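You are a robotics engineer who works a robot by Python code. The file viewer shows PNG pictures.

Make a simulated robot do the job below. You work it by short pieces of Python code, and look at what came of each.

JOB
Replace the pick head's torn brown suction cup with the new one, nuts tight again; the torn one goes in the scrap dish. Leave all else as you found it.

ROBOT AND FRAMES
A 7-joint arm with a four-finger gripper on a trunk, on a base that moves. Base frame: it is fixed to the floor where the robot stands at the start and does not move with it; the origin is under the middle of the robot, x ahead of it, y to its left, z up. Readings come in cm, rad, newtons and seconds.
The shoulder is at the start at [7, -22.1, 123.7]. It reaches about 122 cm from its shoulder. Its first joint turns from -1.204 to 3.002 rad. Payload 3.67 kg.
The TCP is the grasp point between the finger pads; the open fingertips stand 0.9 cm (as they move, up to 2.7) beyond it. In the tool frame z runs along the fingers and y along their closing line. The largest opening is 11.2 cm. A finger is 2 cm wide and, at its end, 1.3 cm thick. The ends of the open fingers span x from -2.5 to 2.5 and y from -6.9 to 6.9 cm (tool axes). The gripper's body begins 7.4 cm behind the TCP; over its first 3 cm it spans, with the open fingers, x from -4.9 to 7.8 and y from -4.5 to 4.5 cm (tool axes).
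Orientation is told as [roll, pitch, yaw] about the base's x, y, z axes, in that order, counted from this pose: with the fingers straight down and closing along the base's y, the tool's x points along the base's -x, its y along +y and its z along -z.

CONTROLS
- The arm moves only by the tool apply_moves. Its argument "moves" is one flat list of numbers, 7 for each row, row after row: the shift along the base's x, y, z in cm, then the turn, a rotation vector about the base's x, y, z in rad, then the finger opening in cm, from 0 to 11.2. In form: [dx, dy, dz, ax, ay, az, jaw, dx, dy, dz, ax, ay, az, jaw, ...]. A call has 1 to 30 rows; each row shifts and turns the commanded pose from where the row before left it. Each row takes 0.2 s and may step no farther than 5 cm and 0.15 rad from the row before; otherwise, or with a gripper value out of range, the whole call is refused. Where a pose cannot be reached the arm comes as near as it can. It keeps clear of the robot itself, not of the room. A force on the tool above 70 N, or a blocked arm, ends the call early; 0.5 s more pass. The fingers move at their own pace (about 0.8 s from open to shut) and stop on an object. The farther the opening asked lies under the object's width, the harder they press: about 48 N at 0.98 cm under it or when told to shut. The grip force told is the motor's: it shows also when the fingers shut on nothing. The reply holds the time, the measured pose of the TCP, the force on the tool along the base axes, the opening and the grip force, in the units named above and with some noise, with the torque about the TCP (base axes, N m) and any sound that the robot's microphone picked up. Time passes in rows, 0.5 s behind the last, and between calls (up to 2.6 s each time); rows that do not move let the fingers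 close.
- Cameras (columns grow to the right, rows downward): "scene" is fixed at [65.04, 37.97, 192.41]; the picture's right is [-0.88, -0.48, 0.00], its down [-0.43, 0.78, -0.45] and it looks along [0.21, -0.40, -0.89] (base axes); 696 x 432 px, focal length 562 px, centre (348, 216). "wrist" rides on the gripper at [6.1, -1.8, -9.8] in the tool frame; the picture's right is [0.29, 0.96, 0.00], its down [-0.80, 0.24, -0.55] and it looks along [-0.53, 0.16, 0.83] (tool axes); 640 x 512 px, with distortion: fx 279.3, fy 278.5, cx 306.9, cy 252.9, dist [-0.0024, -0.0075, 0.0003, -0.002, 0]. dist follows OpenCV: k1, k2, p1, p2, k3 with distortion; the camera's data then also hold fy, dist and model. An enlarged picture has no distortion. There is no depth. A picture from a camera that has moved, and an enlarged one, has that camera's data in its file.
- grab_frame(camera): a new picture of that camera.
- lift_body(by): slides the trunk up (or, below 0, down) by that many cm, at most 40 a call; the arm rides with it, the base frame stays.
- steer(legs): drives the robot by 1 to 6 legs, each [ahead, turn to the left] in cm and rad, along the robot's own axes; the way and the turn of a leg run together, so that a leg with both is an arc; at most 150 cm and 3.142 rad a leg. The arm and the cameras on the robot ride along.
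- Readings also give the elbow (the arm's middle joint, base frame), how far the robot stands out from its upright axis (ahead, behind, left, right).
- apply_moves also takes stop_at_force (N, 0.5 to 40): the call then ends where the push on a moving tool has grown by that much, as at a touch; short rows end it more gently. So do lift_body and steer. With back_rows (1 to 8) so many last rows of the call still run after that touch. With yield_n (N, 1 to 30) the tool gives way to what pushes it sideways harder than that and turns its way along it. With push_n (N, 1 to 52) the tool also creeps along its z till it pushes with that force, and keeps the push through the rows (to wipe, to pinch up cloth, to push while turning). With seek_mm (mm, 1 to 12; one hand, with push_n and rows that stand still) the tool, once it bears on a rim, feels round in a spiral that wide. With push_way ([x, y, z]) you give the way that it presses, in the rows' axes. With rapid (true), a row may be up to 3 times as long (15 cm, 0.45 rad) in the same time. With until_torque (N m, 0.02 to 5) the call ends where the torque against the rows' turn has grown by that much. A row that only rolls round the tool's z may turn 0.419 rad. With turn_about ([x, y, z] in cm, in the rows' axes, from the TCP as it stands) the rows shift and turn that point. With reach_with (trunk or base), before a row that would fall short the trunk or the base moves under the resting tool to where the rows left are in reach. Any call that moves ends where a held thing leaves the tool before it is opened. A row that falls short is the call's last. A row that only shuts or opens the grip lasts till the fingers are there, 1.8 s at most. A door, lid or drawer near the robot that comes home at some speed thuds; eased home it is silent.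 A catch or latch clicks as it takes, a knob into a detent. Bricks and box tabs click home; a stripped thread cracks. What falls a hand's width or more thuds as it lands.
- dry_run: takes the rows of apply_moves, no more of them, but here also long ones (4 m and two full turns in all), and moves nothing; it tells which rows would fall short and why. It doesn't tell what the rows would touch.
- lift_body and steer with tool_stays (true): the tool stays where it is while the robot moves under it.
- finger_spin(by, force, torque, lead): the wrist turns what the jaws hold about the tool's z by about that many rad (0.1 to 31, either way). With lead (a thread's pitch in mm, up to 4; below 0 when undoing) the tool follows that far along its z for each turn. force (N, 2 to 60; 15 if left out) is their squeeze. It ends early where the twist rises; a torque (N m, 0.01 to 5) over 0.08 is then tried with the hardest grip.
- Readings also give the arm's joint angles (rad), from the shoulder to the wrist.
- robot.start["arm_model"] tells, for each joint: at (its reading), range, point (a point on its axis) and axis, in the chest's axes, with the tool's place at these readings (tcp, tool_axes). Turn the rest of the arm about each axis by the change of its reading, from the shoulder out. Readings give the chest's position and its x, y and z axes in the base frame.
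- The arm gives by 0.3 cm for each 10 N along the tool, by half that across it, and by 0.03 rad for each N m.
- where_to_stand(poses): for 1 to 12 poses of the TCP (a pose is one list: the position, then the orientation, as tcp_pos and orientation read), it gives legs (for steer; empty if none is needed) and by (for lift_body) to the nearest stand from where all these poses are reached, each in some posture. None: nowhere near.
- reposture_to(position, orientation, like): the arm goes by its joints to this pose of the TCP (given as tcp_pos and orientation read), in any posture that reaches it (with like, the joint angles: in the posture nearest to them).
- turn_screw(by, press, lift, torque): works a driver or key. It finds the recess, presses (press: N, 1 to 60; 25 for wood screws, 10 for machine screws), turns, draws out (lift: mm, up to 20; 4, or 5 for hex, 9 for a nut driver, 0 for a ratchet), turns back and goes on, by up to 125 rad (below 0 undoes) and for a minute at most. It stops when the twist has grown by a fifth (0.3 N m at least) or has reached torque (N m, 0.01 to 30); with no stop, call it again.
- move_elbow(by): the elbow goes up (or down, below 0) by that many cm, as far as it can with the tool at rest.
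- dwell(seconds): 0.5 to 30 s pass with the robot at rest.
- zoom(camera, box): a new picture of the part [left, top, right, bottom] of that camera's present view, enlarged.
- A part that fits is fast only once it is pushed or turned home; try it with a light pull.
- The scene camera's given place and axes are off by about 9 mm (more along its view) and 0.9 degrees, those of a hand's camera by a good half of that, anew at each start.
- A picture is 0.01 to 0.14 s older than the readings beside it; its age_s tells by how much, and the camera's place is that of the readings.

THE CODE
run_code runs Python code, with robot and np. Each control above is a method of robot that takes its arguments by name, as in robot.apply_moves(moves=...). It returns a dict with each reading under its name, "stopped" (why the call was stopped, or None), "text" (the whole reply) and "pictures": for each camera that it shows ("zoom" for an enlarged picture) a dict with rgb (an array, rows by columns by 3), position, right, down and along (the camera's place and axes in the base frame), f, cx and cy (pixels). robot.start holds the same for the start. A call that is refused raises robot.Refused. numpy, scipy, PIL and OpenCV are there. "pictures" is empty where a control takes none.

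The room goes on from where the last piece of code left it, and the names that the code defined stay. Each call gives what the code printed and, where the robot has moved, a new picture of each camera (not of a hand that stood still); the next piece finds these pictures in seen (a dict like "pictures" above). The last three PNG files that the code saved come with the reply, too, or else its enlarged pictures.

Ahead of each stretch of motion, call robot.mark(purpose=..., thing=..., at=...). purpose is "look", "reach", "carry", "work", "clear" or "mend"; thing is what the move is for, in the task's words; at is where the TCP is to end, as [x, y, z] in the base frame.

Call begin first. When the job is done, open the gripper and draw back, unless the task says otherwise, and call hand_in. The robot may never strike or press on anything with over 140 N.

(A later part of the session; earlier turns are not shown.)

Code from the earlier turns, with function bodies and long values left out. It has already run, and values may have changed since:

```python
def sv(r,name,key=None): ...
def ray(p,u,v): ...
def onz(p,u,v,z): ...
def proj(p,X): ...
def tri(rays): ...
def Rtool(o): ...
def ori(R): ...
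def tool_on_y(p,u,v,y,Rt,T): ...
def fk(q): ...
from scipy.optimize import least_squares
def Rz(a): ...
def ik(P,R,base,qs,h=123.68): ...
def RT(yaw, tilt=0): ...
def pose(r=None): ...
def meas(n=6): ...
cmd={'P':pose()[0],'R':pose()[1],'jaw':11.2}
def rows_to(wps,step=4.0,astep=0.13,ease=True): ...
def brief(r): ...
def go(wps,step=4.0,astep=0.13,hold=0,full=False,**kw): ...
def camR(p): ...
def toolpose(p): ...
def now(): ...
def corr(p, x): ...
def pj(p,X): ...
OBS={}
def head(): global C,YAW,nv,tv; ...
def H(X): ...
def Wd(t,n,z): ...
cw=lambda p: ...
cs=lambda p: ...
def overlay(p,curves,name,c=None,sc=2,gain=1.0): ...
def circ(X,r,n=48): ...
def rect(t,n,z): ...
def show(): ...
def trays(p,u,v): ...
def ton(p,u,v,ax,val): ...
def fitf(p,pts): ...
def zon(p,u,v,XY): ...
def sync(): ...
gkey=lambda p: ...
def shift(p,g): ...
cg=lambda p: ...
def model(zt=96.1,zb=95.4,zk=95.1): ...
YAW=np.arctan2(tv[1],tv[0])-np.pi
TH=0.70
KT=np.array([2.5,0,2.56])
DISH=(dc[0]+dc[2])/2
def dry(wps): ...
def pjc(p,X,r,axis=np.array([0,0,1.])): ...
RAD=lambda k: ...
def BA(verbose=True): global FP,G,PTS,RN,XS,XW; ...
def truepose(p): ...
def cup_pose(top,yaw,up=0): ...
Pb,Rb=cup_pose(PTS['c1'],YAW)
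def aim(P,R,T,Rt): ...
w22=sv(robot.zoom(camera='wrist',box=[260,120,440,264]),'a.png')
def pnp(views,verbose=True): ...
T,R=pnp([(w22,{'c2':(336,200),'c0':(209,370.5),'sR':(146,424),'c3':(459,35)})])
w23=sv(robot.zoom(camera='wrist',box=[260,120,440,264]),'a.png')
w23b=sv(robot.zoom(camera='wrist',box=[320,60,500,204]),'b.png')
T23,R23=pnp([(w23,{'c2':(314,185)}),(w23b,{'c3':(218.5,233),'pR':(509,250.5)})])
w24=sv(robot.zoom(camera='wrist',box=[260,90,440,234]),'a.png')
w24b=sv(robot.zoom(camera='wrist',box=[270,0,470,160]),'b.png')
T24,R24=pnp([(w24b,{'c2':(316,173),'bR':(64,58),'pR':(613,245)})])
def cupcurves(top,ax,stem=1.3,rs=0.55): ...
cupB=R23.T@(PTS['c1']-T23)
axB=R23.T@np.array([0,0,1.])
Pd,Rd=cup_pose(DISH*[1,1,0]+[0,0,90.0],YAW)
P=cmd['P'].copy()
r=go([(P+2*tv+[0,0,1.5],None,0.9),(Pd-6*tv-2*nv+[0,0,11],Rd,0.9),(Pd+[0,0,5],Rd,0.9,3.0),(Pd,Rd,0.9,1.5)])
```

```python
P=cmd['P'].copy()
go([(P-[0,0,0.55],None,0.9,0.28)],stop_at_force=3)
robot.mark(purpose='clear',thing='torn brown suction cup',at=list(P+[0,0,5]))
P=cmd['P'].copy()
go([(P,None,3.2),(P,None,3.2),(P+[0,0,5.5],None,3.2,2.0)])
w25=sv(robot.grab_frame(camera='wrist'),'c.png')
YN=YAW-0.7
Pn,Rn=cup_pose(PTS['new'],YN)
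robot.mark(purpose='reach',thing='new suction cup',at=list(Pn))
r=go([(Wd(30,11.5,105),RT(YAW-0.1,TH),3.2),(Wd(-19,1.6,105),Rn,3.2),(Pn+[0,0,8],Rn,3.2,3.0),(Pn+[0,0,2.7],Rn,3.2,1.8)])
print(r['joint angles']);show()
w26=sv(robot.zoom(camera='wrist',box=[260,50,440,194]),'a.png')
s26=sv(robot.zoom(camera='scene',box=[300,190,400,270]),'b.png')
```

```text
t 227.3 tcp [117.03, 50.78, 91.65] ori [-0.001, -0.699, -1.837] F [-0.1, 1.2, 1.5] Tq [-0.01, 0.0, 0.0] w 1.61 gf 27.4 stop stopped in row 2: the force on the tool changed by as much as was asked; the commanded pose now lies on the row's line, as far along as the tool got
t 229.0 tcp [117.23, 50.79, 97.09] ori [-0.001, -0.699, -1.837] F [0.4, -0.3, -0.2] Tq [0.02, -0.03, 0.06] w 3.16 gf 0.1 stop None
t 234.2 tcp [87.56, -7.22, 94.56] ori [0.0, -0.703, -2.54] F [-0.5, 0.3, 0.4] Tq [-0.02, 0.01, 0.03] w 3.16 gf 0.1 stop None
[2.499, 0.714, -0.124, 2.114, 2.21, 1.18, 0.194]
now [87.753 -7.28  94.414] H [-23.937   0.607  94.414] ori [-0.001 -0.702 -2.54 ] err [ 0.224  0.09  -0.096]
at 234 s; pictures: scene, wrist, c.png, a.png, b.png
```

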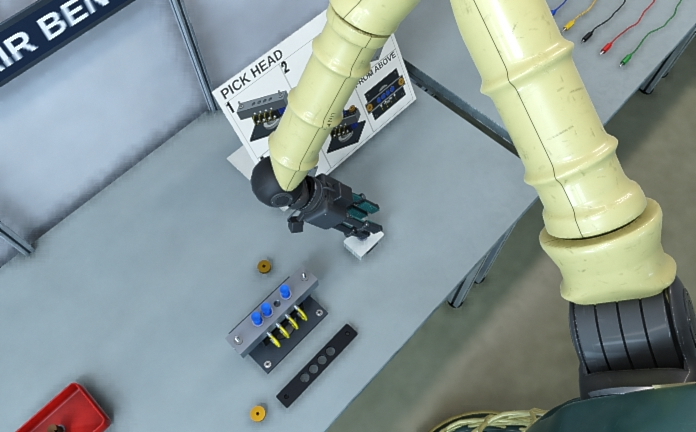

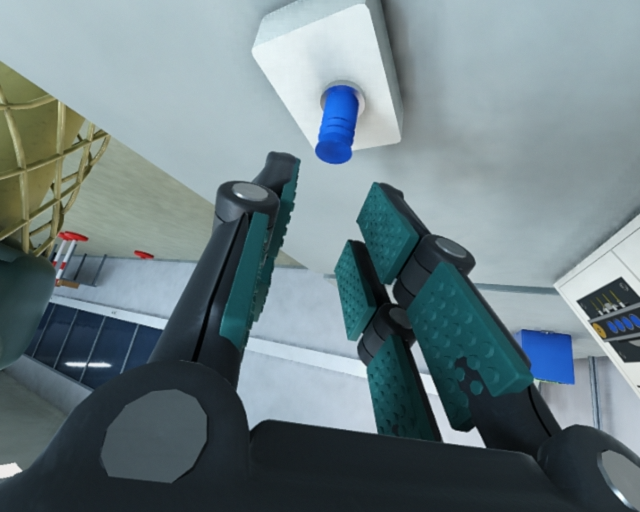

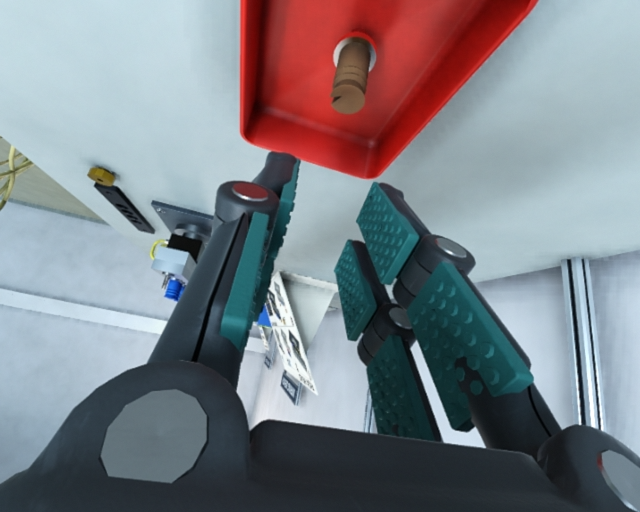

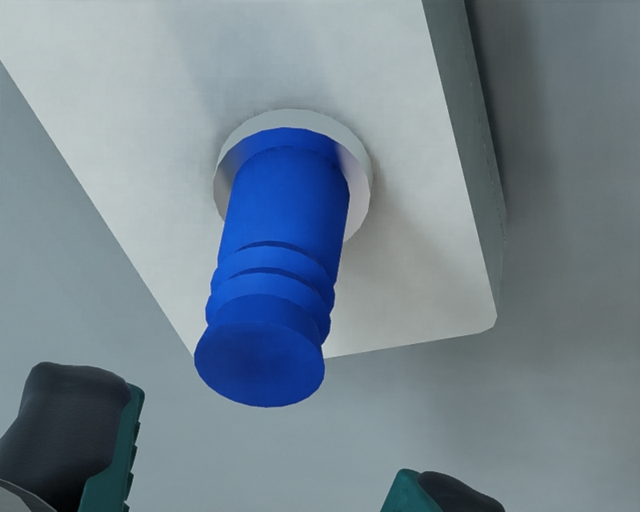

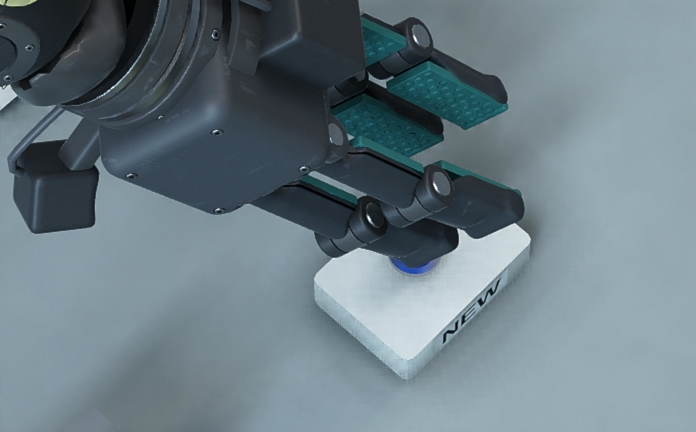

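```python
RAD=lambda k:0.81 if k in('c0','c1','c2','c3','new') else 0.0
OBS['w26']=('w',w26,{'new':(259.5,364.5)})
s=BA()
T,R=truepose(w26);print('cup in tool',R.T@(PTS['new']-T), 'K-cup',T+R@KT-PTS['new'])
up=np.array([0,0,1.])
overlay(w26,cupcurves(PTS['new'],up)[:3],'a.png',cg)
s26b=robot.zoom(camera='scene',box=[245,280,305,325])['pictures']['zoom']
SOCK=(PTS['c0']*2+PTS['c3'])/3-[0,0,3.0];print(H(SOCK))
overlay(s26b,[(circ(SOCK,rr),'red') for rr in (0.7,)],'b.png',cs)
```

```text
chi2 74.58144466357075 169 
XW [-0.635 -0.117  0.929  0.002  0.005  0.002] [0.027 0.051 0.073 0.002 0.002 0.001] 
XS [-0.555 -1.065  1.976  0.007 -0.004  0.01 ] 
FP [ 2.506  0.48   5.63   0.802  2.498  5.729 -3.611] 1.3584317757273168
[ 94.52  26.09 106.19] [-0.087  0.027 -0.019  0.002 -0.002 -0.001]
[ 93.39  22.53 107.74] [ 0.066 -0.069  0.016  0.001 -0.    -0.   ]
[95.78  0.44 97.96] [ 0.042 -0.073  0.03  -0.    -0.     0.   ]
bL [91.183 23.692 85.89 ] [ 6.819 -4.337 85.89 ] [0.038 0.048 0.098]
bR [87.565 10.587 85.891] [-6.777 -4.321 85.891] [0.037 0.042 0.097]
c0 [92.648 12.735 97.87 ] [-3.348  0.003 97.87 ] [0.028 0.043 0.077]
c1 [93.268 14.896 97.857] [-1.101  0.023 97.857] [0.028 0.042 0.077]
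c2 [93.835 17.074 97.873] [ 1.15  -0.013 97.873] [0.028 0.041 0.077]
c3 [94.436 19.244 97.868] [ 3.401 -0.013 97.868] [0.029 0.042 0.077]
hL [95.737 23.753 95.939] [ 8.094  0.035 95.939] [0.034 0.047 0.086]
nL [95.68  23.68  97.322] [ 8.009 -0.    97.322] [0.032 0.046 0.083]
nR [91.399  8.245 97.323] [-8.009  0.    97.323] [0.03  0.05  0.081]
new [87.489 -7.27  89.733] [-24.004   0.378  89.733] [0.055 0.096 0.105]
pL [88.055 32.008 86.37 ] [13.997 -9.573 86.37 ] [0.055 0.064 0.141]
pR [102.121   7.449  86.118] [-5.911 10.544 86.118] [0.074 0.117 0.165]
sL [95.68  23.705 97.166] [ 8.033 -0.006 97.166] [0.032 0.046 0.08 ]
sR [91.386  8.267 97.174] [-7.991 -0.019 97.174] [0.031 0.049 0.081]
cup in tool [ 2.885 -0.241  3.73 ] K-cup [0.517 0.062 1.142]
[-1.098 -0.002 94.869]
at 234 s; pictures: a.png, b.png
```

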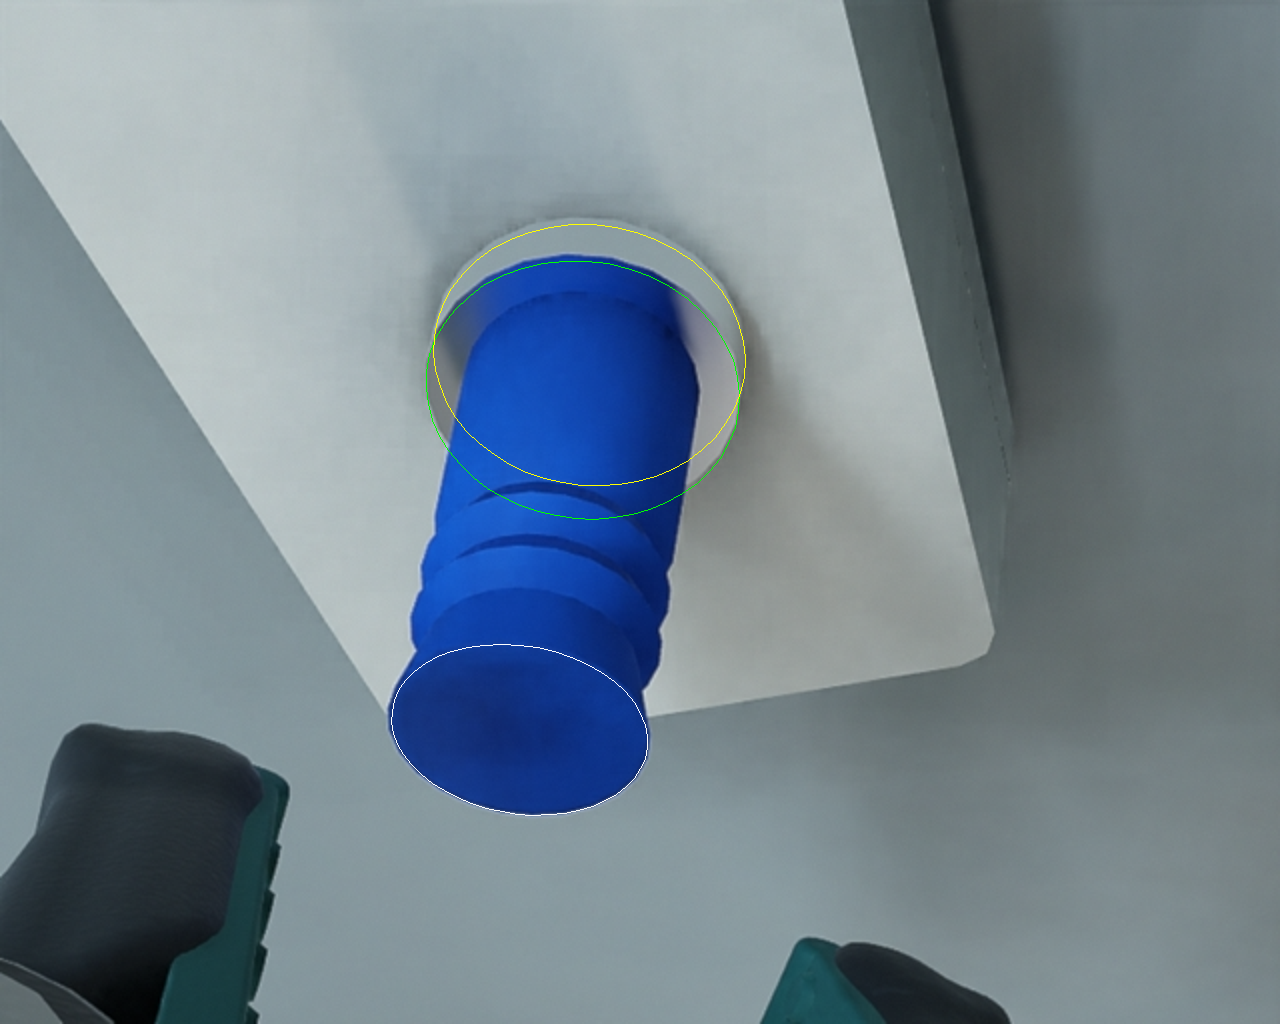

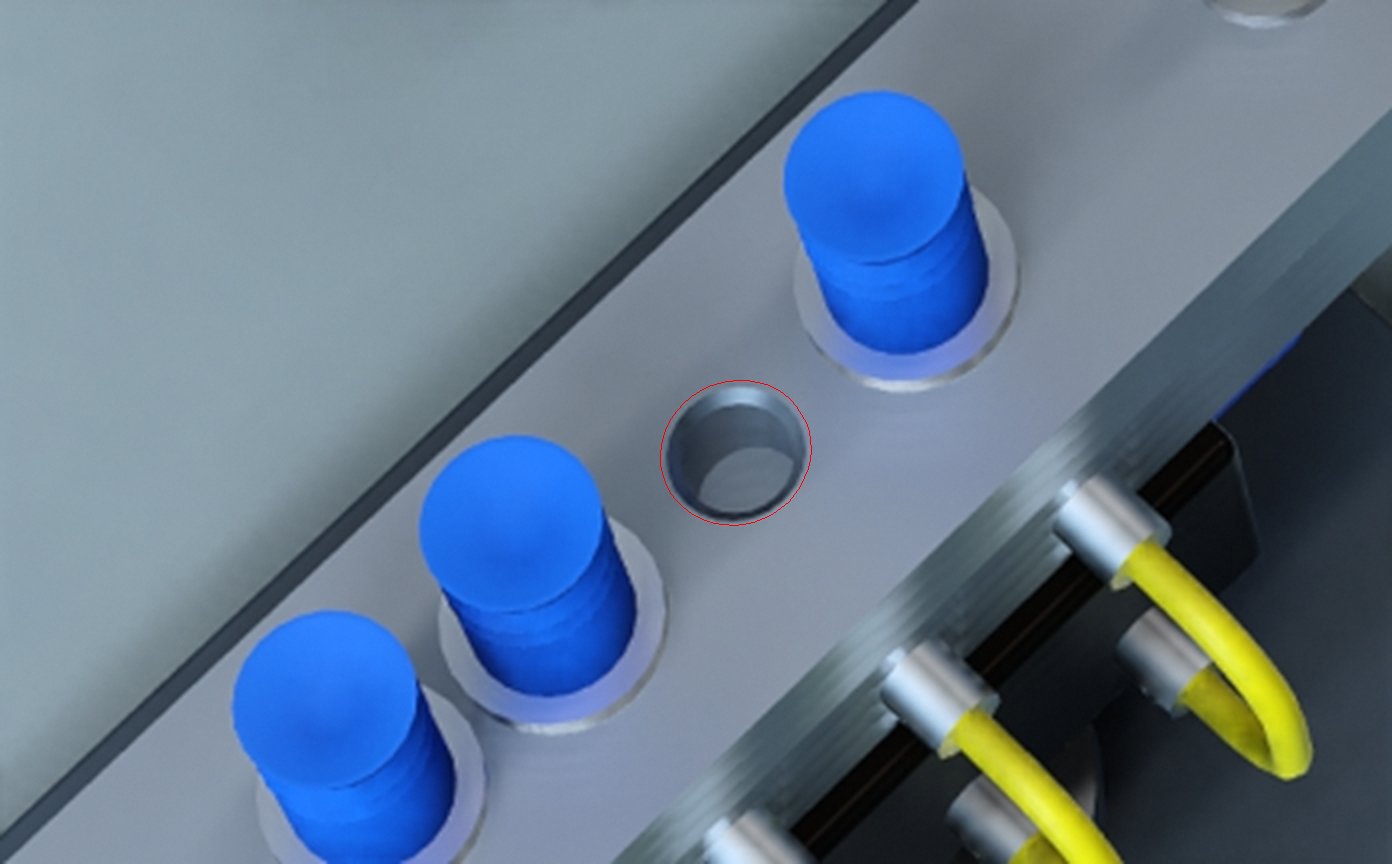

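```python
Pn,Rn=cup_pose(PTS['new'],YN)
go([(cmd['P']+Pn-T,None,3.2)],step=0.5,stop_at_force=5)
w27=sv(robot.zoom(camera='wrist',box=[260,90,440,234]),'a.png')
T27,R27=toolpose(w27);CUPT=Rn.T@(PTS['new']-Pn);print(CUPT)
overlay(w27,cupcurves(T27+R27@CUPT,up)[:3],'b.png',cw)
```

```text
t 236.0 tcp [87.14, -7.17, 91.93] ori [-0.001, -0.703, -2.54] F [0.4, -0.1, 0.0] Tq [0.03, 0.01, 0.0] w 3.16 gf 0.2 stop None
[ 1.336 -0.     1.644]
at 236 s; pictures: scene, wrist, a.png, b.png
```

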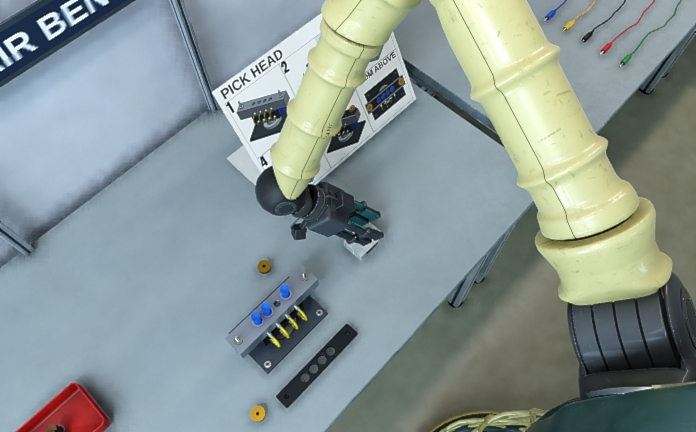

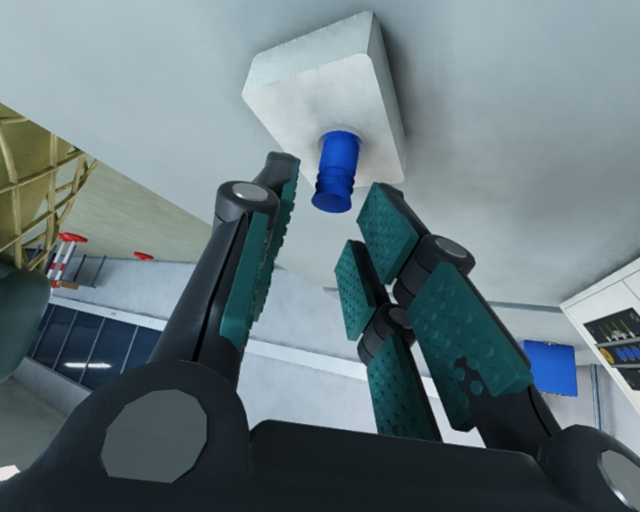

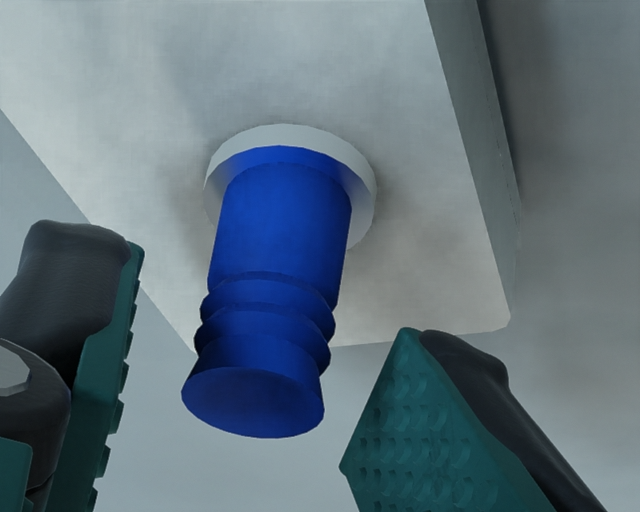

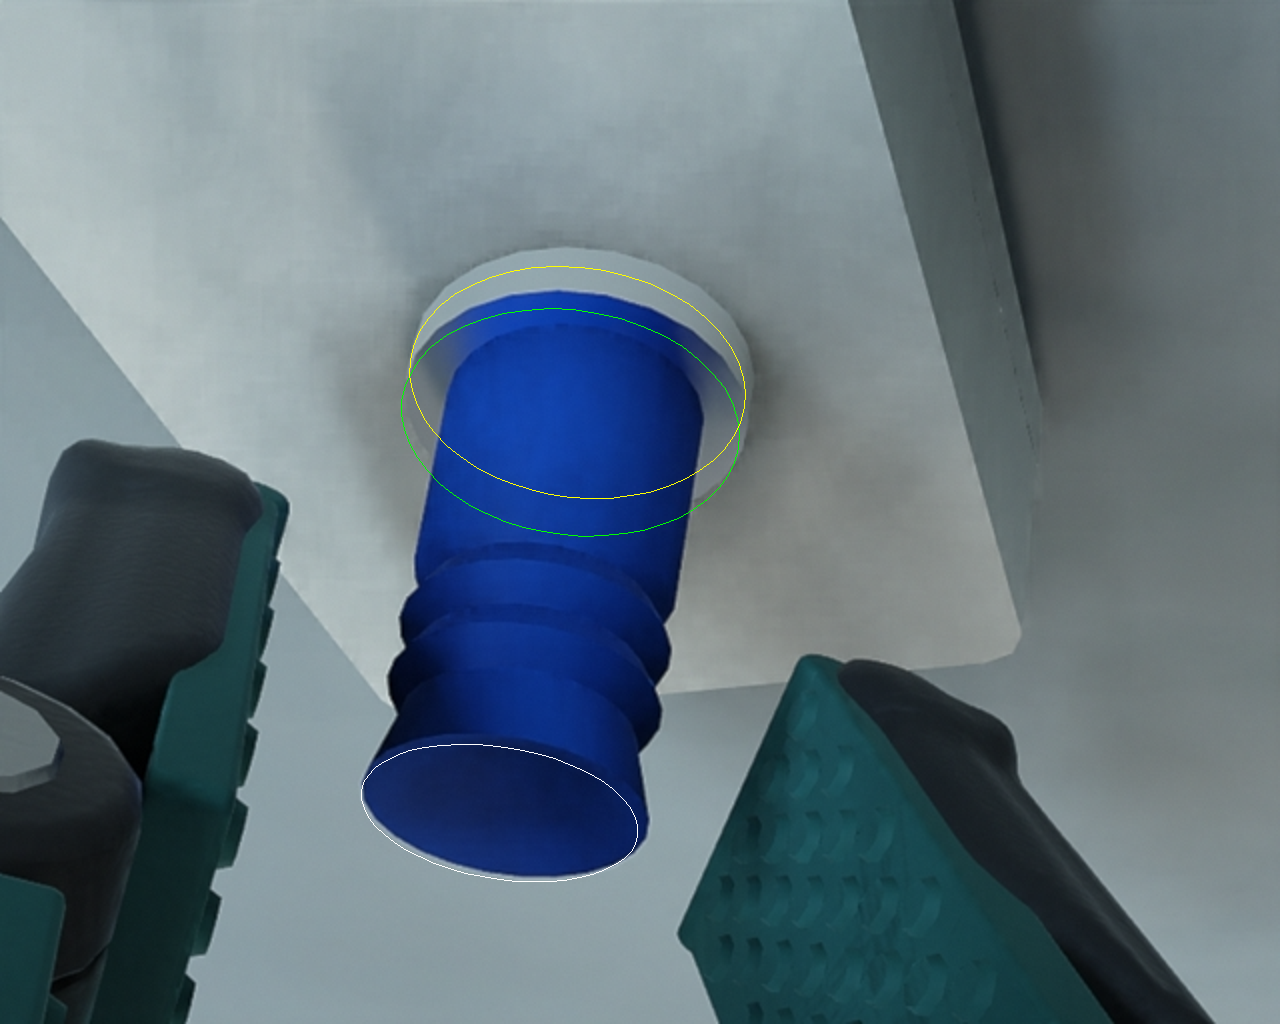

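```python
go([(cmd['P'],None,2.2),(cmd['P'],None,0.8)],hold=2)
w28=robot.zoom(camera='wrist',box=[260,90,440,234])['pictures']['zoom']
Pb,Rb=cup_pose(SOCK+[0,0,3.0],YAW)
robot.mark(purpose='carry',thing='new suction cup',at=list(Pb))
P=cmd['P'].copy()
r=go([(P+[0,0,2.0],None,0.8)],step=0.4,stop_at_force=10)
w29=sv(robot.zoom(camera='wrist',box=[260,60,440,204]),'a.png')
```

```text
t 237.3 tcp [87.23, -7.34, 91.99] ori [-0.004, -0.704, -2.541] F [-0.3, 0.3, -0.3] Tq [-0.01, 0.01, -0.03] w 1.59 gf 28.6 stop None
t 238.7 tcp [87.3, -7.27, 93.92] ori [-0.004, -0.704, -2.541] F [0.1, 0.3, 0.1] Tq [0.04, -0.02, 0.03] w 1.59 gf 29.2 stop None
at 239 s; pictures: scene, wrist, a.png
```

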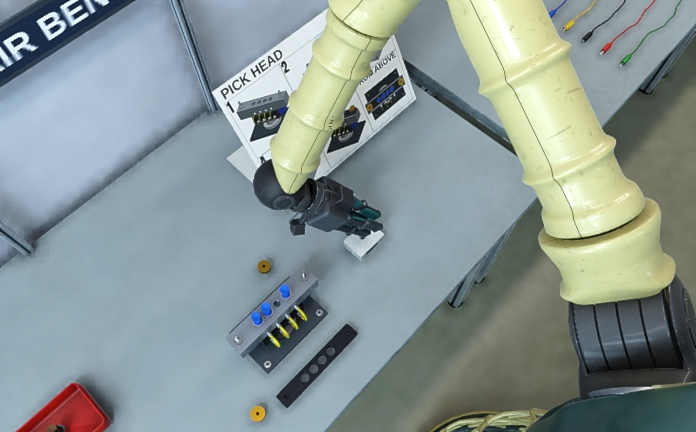

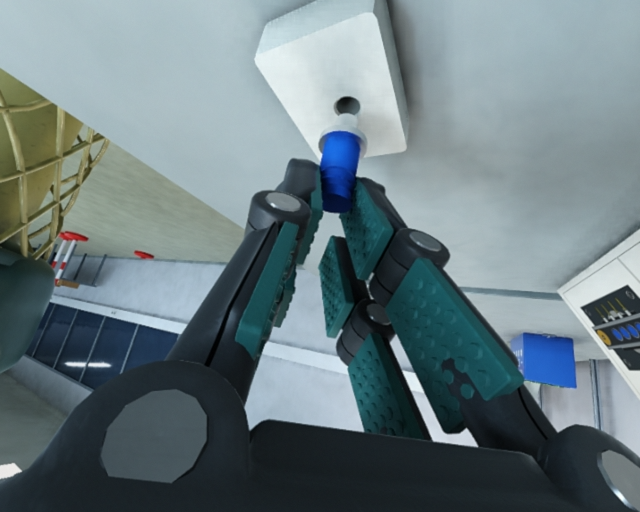

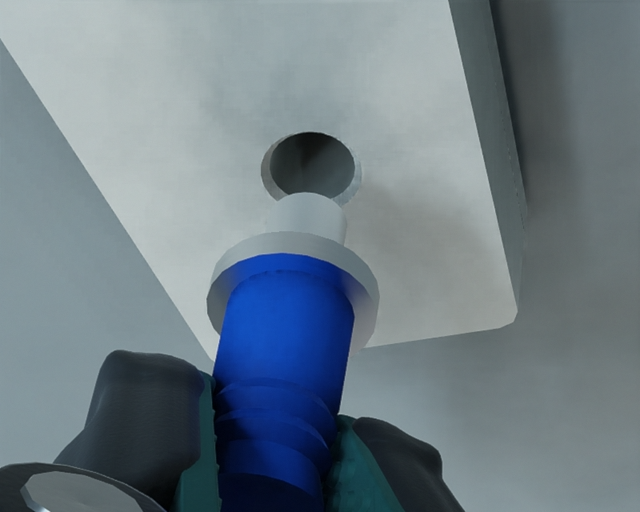

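```python
P=cmd['P'].copy()
r=go([(P+[0,0,8],None,0.8,3.0),(Wd(-19,0.3,106.5),RT(YN+0.15,TH),0.8,3.5),(Pb-1.5*tv+[0,0,6.2],Rb,0.8,3.2),(Pb+[0,0,5.4],Rb,0.8,1.0),(Pb+[0,0,4.5],Rb,0.8,0.5)])
print(r['joint angles']);show()
w30=sv(robot.zoom(camera='wrist',box=[260,90,440,234]),'a.png')
w30b=sv(robot.zoom(camera='wrist',box=[270,0,490,176]),'b.png')
s30=sv(robot.zoom(camera='scene',box=[240,265,320,325]),'c.png')
```

```text
t 242.2 tcp [93.2, 14.93, 104.66] ori [0.0, -0.697, -1.839] F [-0.5, 0.3, -0.4] Tq [0.0, 0.0, 0.02] w 1.59 gf 28.8 stop None
[2.436, 0.374, 0.321, 2.07, 2.187, 1.337, -0.049]
now [ 93.267  14.747 104.605] H [ -1.244   0.062 104.605] ori [-0.001 -0.698 -1.84 ] err [ 0.013 -0.193  0.117]
at 242 s; pictures: scene, wrist, a.png, b.png, c.png
```

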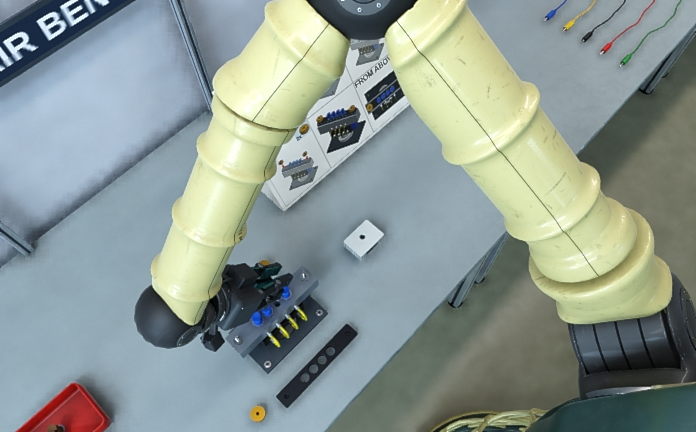

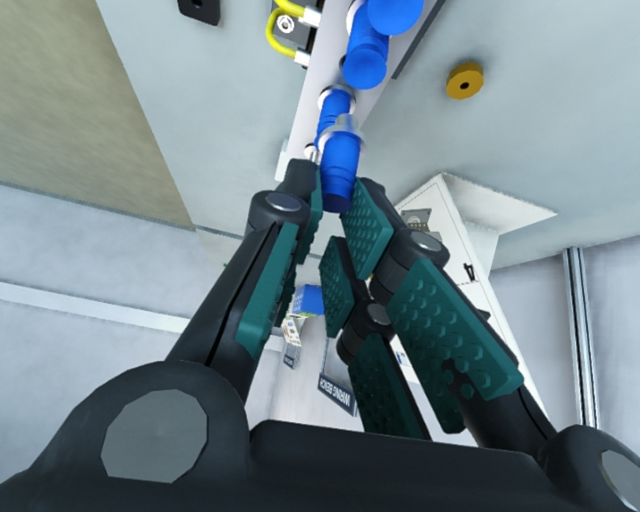

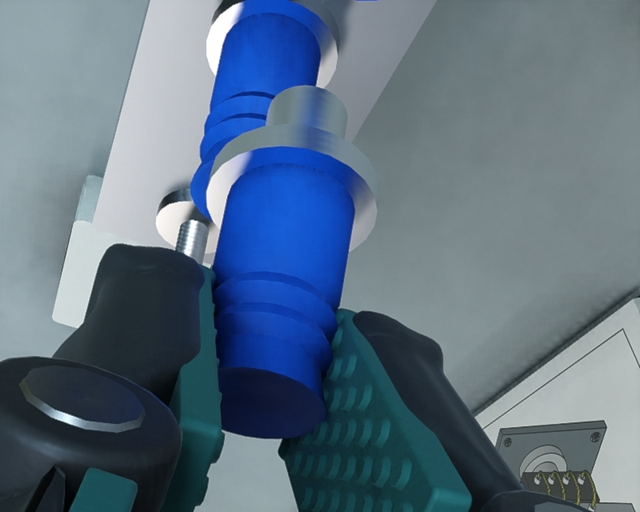

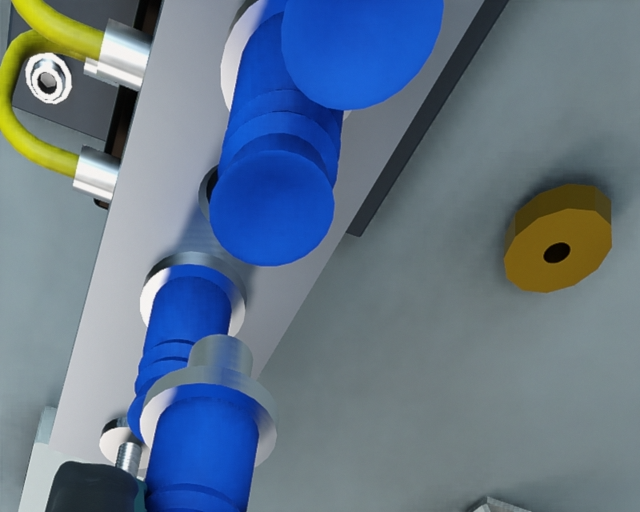

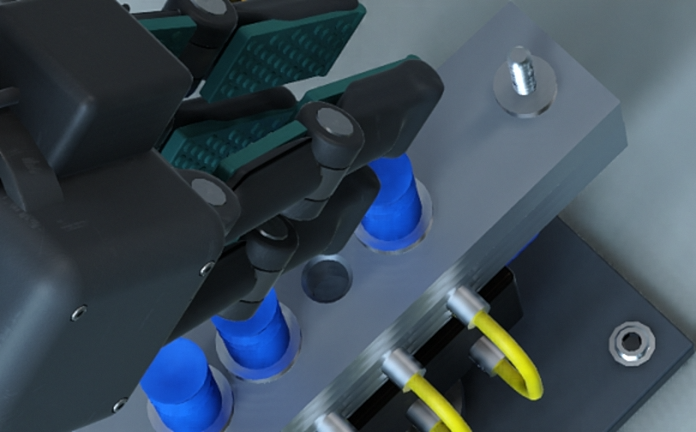

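```python
T,R=pnp([(w30b,{'c2':(272,208),'bR':(48.5,80),'pR':(557,253)})])
def ext(q,X,r,ax=up):
    u=np.cross(ax,[1,0,0]);u/=np.linalg.norm(u);v=np.cross(ax,u)
    pts=np.array([pj(q,X+r*(u*np.cos(a)+v*np.sin(a))) for a in np.linspace(0,2*np.pi,120)]);return np.r_[pts.min(0),pts.max(0)]
print('c2',ext(cg(w30b),PTS['c2'],0.82),'obs 209 150 335 266')
print('c3',ext(cg(w30b),PTS['c3'],0.82),'obs 281 - 443 110')
print('c0 flange',ext(cg(w30b),PTS['c0']-[0,0,2.72],1.05),'obs 139 264 245')
print('collar',ext(cg(w30b),PTS['sR']*[1,1,0]+[0,0,95.15],0.7),'obs 99')
# new cup before closing, tool frame
def f(x):
    X=T27+R27@x;q=cw(w27)
    return np.r_[ext(q,X,0.82)-[181,367,325,438],ext(q,X-2.72*up,1.05)[[0,1]]-[203,145.5],ext(q,X-3.02*up,1.05)[[1,2]]-[123.5,377]]
s=least_squares(f,CUPT);print(s.x,s.fun.round(1));c27=s.x;ax27=R27.T@up
def f(x):
    ax=R@(ax27+np.array([x[3]*0.765,x[4],-x[3]*0.644]));ax/=np.linalg.norm(ax);X=T+R@x[:3];q=cg(w30)
    return np.r_[ext(q,X,0.82,ax)[1:]-[367.5,327,438.5],ext(q,X-2.72*ax,1.05,ax)[[0,1]]-[206,147],ext(q,X-3.02*ax,1.05,ax)[[1,2]]-[124.5,379.5],(x[:3]-c27)[[0,2]]/0.02,x[3]/0.01]
s=least_squares(f,np.r_[c27,0,0]);print(s.x,s.fun.round(1));cN=s.x[:3];axN=ax27+np.array([s.x[3]*0.765,s.x[4],-s.x[3]*0.644])
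stemT=cN-4.05*axN
print('top',H(T+R@cN),'stem',H(T+R@stemT),'sock',H(SOCK))
overlay(w30b,cupcurves(T+R@cN,R@axN,1.05,0.52)+cupcurves(PTS['c0'],up)[:3]+cupcurves(PTS['c2'],up)[:3]+cupcurves(PTS['c3'],up)[:1]+[(circ(SOCK,0.68),'cyan')],'a.png',cg)
```

```text
g [ 0.102  0.021 -0.032  0.    -0.     0.003] res [ 1.3  0.3 -0.4  0.1 -0.1  1.3 -0.1 -0.1  0.2  1.1  0.6 -1.1] 
H [ -1.197   0.155 104.573] ori [-0.001 -0.698 -1.837]
c2 [209.536 149.797 334.29  265.706] obs 209 150 335 266
c3 [281.462 -70.368 442.869 109.148] obs 281 - 443 110
c0 flange [139.783 262.077 245.622 350.055] obs 139 264 245
collar [104.034 428.537 158.571 465.232] obs 99
[ 1.443 -0.011  1.502] [ 0.6 -0.  -1.   0.2 -0.1 -0.4  0.2  0.4]
[ 1.443  0.026  1.508  0.002 -0.   ] [ 0.1 -0.   0.4 -0.4 -0.8  0.4  0.4 -0.   0.3  0.2]
top [ -1.061   0.178 102.489] stem [-1.043  0.183 98.44 ] sock [-1.098 -0.002 94.869]
at 242 s; pictures: a.png
```

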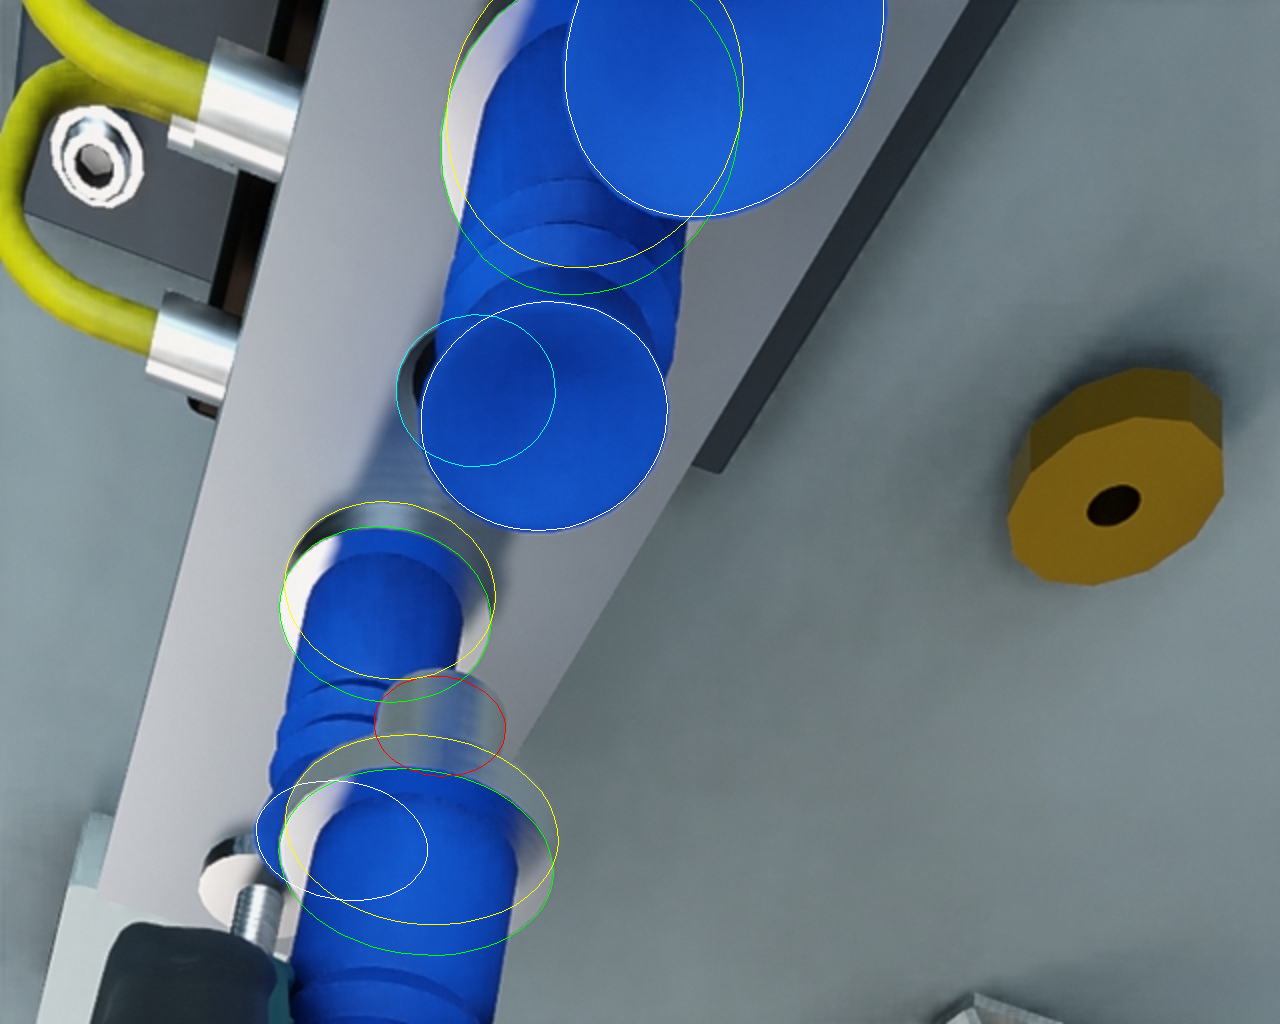

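```python
stemT=cN-4.12*axN
d=SOCK-(T+R@stemT);print(d)
P=cmd['P'].copy()
go([(P+[d[0],d[1],-0.8],None,0.8),(P+d+[0,0,0.35],None,0.8)],step=0.4,stop_at_force=3)
show()
w31=sv(robot.zoom(camera='wrist',box=[260,90,440,234]),'a.png')
w31b=sv(robot.zoom(camera='wrist',box=[260,10,490,194]),'b.png')
s31=sv(robot.zoom(camera='scene',box=[240,265,320,325]),'c.png')
```

```text
[-0.193 -0.004 -3.5  ]
t 244.5 tcp [93.12, 14.89, 101.38] ori [0.0, -0.697, -1.839] F [0.0, 0.8, -0.2] Tq [-0.01, 0.0, 0.02] w 1.59 gf 29.0 stop None
now [ 93.05   14.807 101.34 ] H [ -1.244  -0.163 101.34 ] ori [-0.001 -0.698 -1.839] err [-0.01  -0.129  0.003]
at 244 s; pictures: scene, wrist, a.png, b.png, c.png
```

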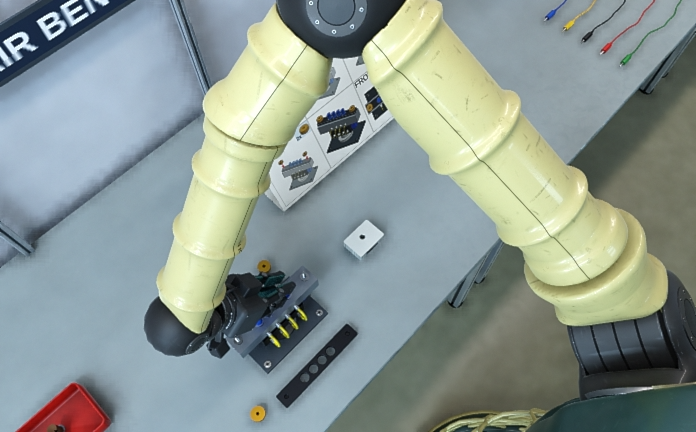

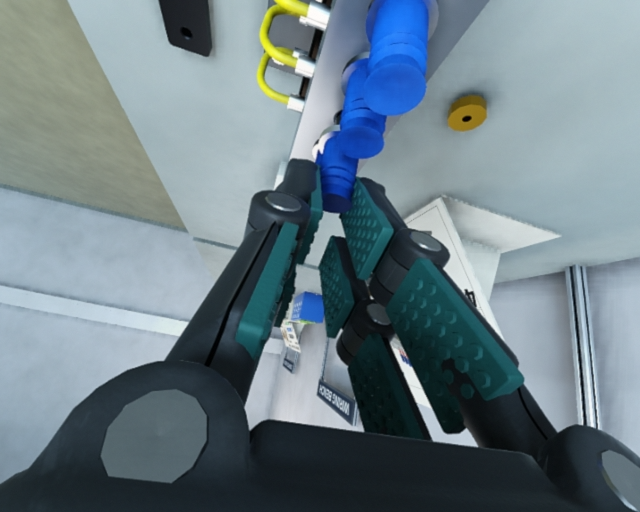

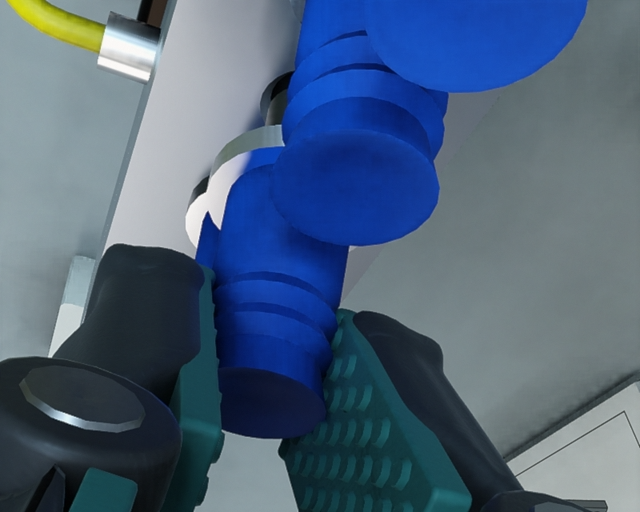

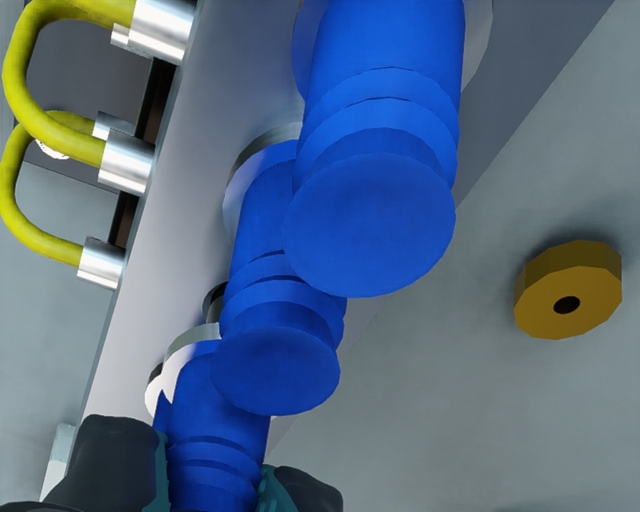

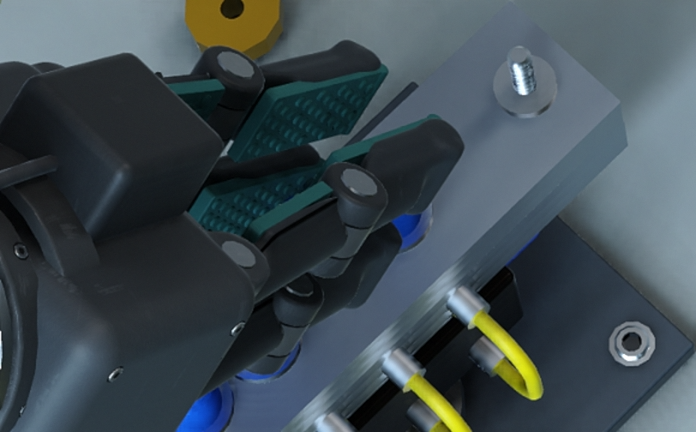

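```python
T,R=pnp([(w31b,{'c2':(275,371),'c3':(369,225),'pR':(567,304.5)}),(w31,{'c2':(355,187.5)})])
d=SOCK-(T+R@stemT);print(d,H(T+R@stemT))
assert np.linalg.norm(d[:2])<0.2
P=cmd['P'].copy()
r=go([(P+[d[0],d[1],-0.15],None,0.8),(P+d+[0,0,-1.12-0.4],None,0.8)],step=0.12,stop_at_force=6,full=True)
show()
w32=sv(robot.zoom(camera='wrist',box=[260,120,440,264]),'a.png')
w32b=sv(robot.zoom(camera='wrist',box=[320,60,500,204]),'b.png')
```

```text
g [ 0.066  0.068 -0.028  0.001 -0.001  0.001] res [ 0.8  0.9 -0.3  0.5 -0.4  0.5  0.2 -0.  -0.1  0.   0.6 -0.2 -0.1  0. ] 
H [ -1.161  -0.117 101.313] ori [-0.    -0.697 -1.838]
[ 0.055 -0.119 -0.24 ] [-0.999 -0.087 95.11 ]
time_s: 246.3
tcp_pos: [93.07, 14.87, 100.97]
orientation: [-0.002, -0.699, -1.838]
wrist_force: [-1.8, 0.6, 2.0]
torque: [-0.01, 0.08, 0.0]
grip_width: 1.59
grasp_force: 29.2
joint angles: [2.375, 0.365, 0.314, 2.066, 2.157, 1.29, -0.016]
elbow: [85.96, 2.32, 156.92]
joints allow a turn about the tool's z of: [2.793, -3.142]
trunk travel left (down, up): [-68.6, 15.4]
robot x, y, heading: [30.27, 21.27, 0.417]
stands out: [71.1, 28.0, 30.0, 48.1]
chest position: [30.16, 21.16, 123.79]
chest axes: [[0.9167, 0.3996, -0.0001], [-0.3996, 0.9167, 0.0003], [0.0002, -0.0002, 1.0]]
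stopped in row 7: the force on the tool changed by as much as was asked; the commanded pose now lies on the row's line, as far along as the tool got
now [ 93.181  14.792 100.871] H [ -1.223  -0.033 100.871] ori [-0.003 -0.699 -1.836] err [ 0.111 -0.078 -0.099]
at 246 s; pictures: scene, wrist, a.png, b.png
```

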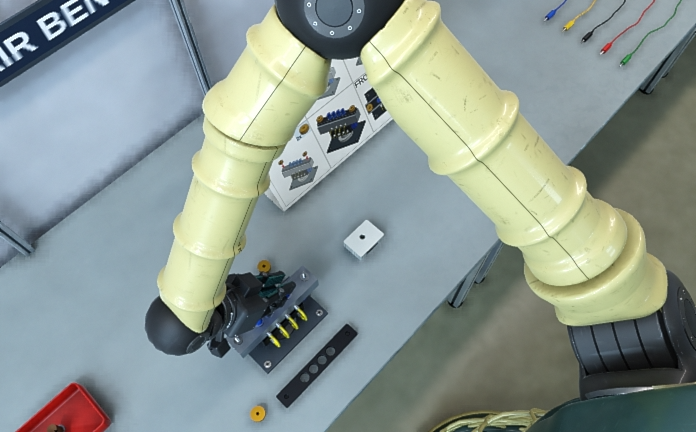

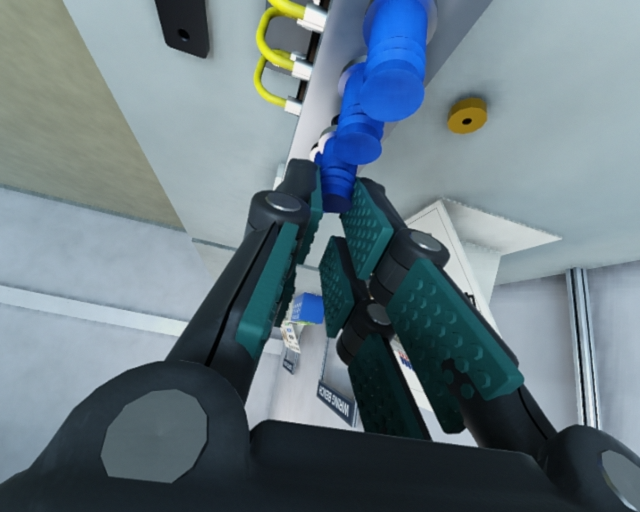

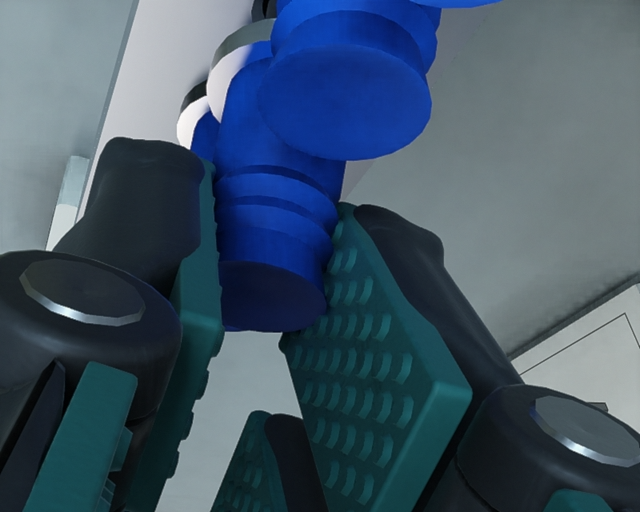

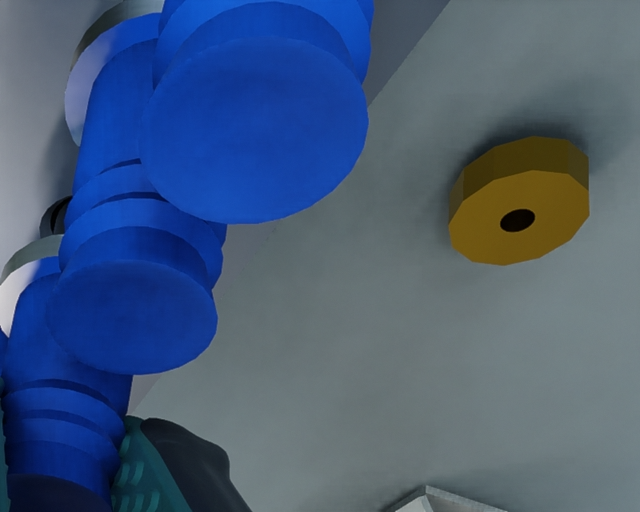

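```python
Pline=P+[d[0],d[1],0]
T,R=pnp([(w32b,{'c2':(132,317),'c3':(256,130),'pR':(517.5,220)}),(w32,{'c2':(345.5,103.5)})])
print(H(T+R@stemT),H(SOCK))
w32c=robot.zoom(camera='wrist',box=[300,90,390,162])['pictures']['zoom']
overlay(w32c,cupcurves(T+R@cN,R@axN,1.12,0.52)[1:]+[(circ(SOCK,0.68),'cyan')],'a.png',cg,gain=2.2)
```

```text
g [ 0.012 -0.067  0.05   0.001 -0.001  0.002] res [ 0.2 -0.8  0.6  0.7 -0.4  0.9  0.5  0.6 -0.7  0.2  0.6 -0.3  0.2 -0.5] 
H [ -1.284  -0.003 100.921] ori [-0.003 -0.698 -1.834]
[-1.127  0.016 94.718] [-1.098 -0.002 94.869]
at 246 s; pictures: a.png
```

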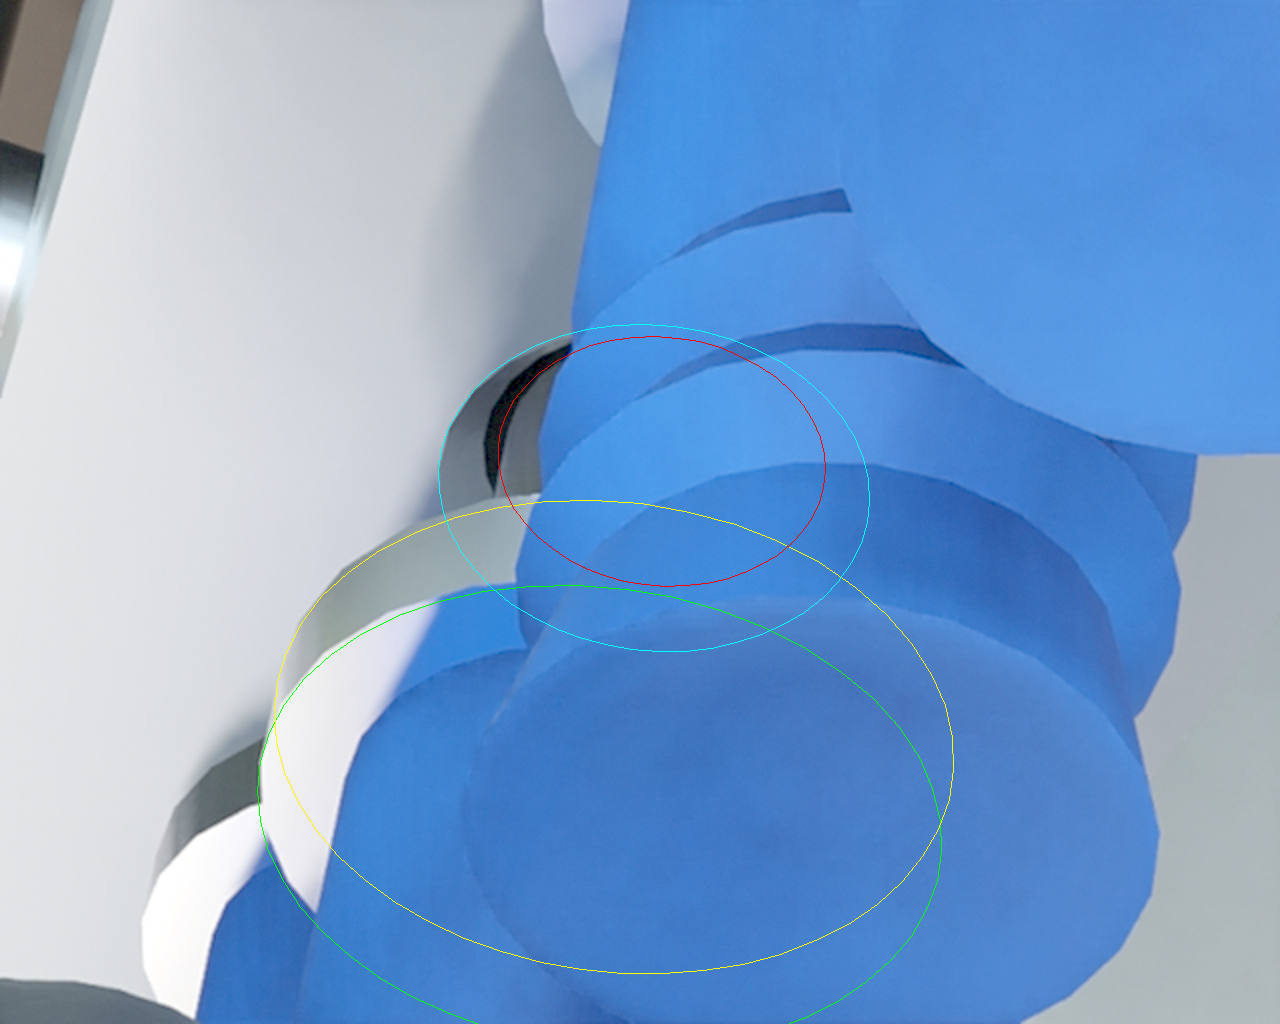

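```python
cmd['P']=np.r_[Pline[:2],100.9];cmd['R']=Rb
P=cmd['P']-0.06*nv+0.025*tv
r=go([(P,None,0.8),(P-[0,0,1.4],None,0.8)],step=0.1,stop_at_force=8,full=True)
show()
w33=sv(robot.zoom(camera='wrist',box=[260,100,440,244]),'a.png')
w33b=sv(robot.zoom(camera='wrist',box=[320,60,500,204]),'b.png')
```

```text
time_s: 247.7
tcp_pos: [93.09, 14.89, 101.09]
orientation: [0.005, -0.706, -1.844]
wrist_force: [0.2, -2.6, 1.8]
torque: [-0.12, -0.03, -0.01]
grip_width: 1.59
grasp_force: 29.0
joint angles: [2.374, 0.358, 0.314, 2.066, 2.159, 1.292, -0.01]
elbow: [85.49, 2.78, 156.85]
joints allow a turn about the tool's z of: [2.793, -3.142]
trunk travel left (down, up): [-68.6, 15.4]
robot x, y, heading: [30.27, 21.27, 0.417]
stands out: [71.1, 28.0, 30.0, 47.8]
chest position: [30.16, 21.15, 123.78]
chest axes: [[0.9167, 0.3996, -0.0001], [-0.3996, 0.9167, 0.0004], [0.0002, -0.0004, 1.0]]
stopped in row 4: the force on the tool changed by as much as was asked; the commanded pose now lies on the row's line, as far along as the tool got
now [ 93.104  14.796 100.971] H [ -1.24   -0.108 100.971] ori [ 0.002 -0.706 -1.84 ] err [ 0.014 -0.094 -0.119]
at 248 s; pictures: scene, wrist, a.png, b.png
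```

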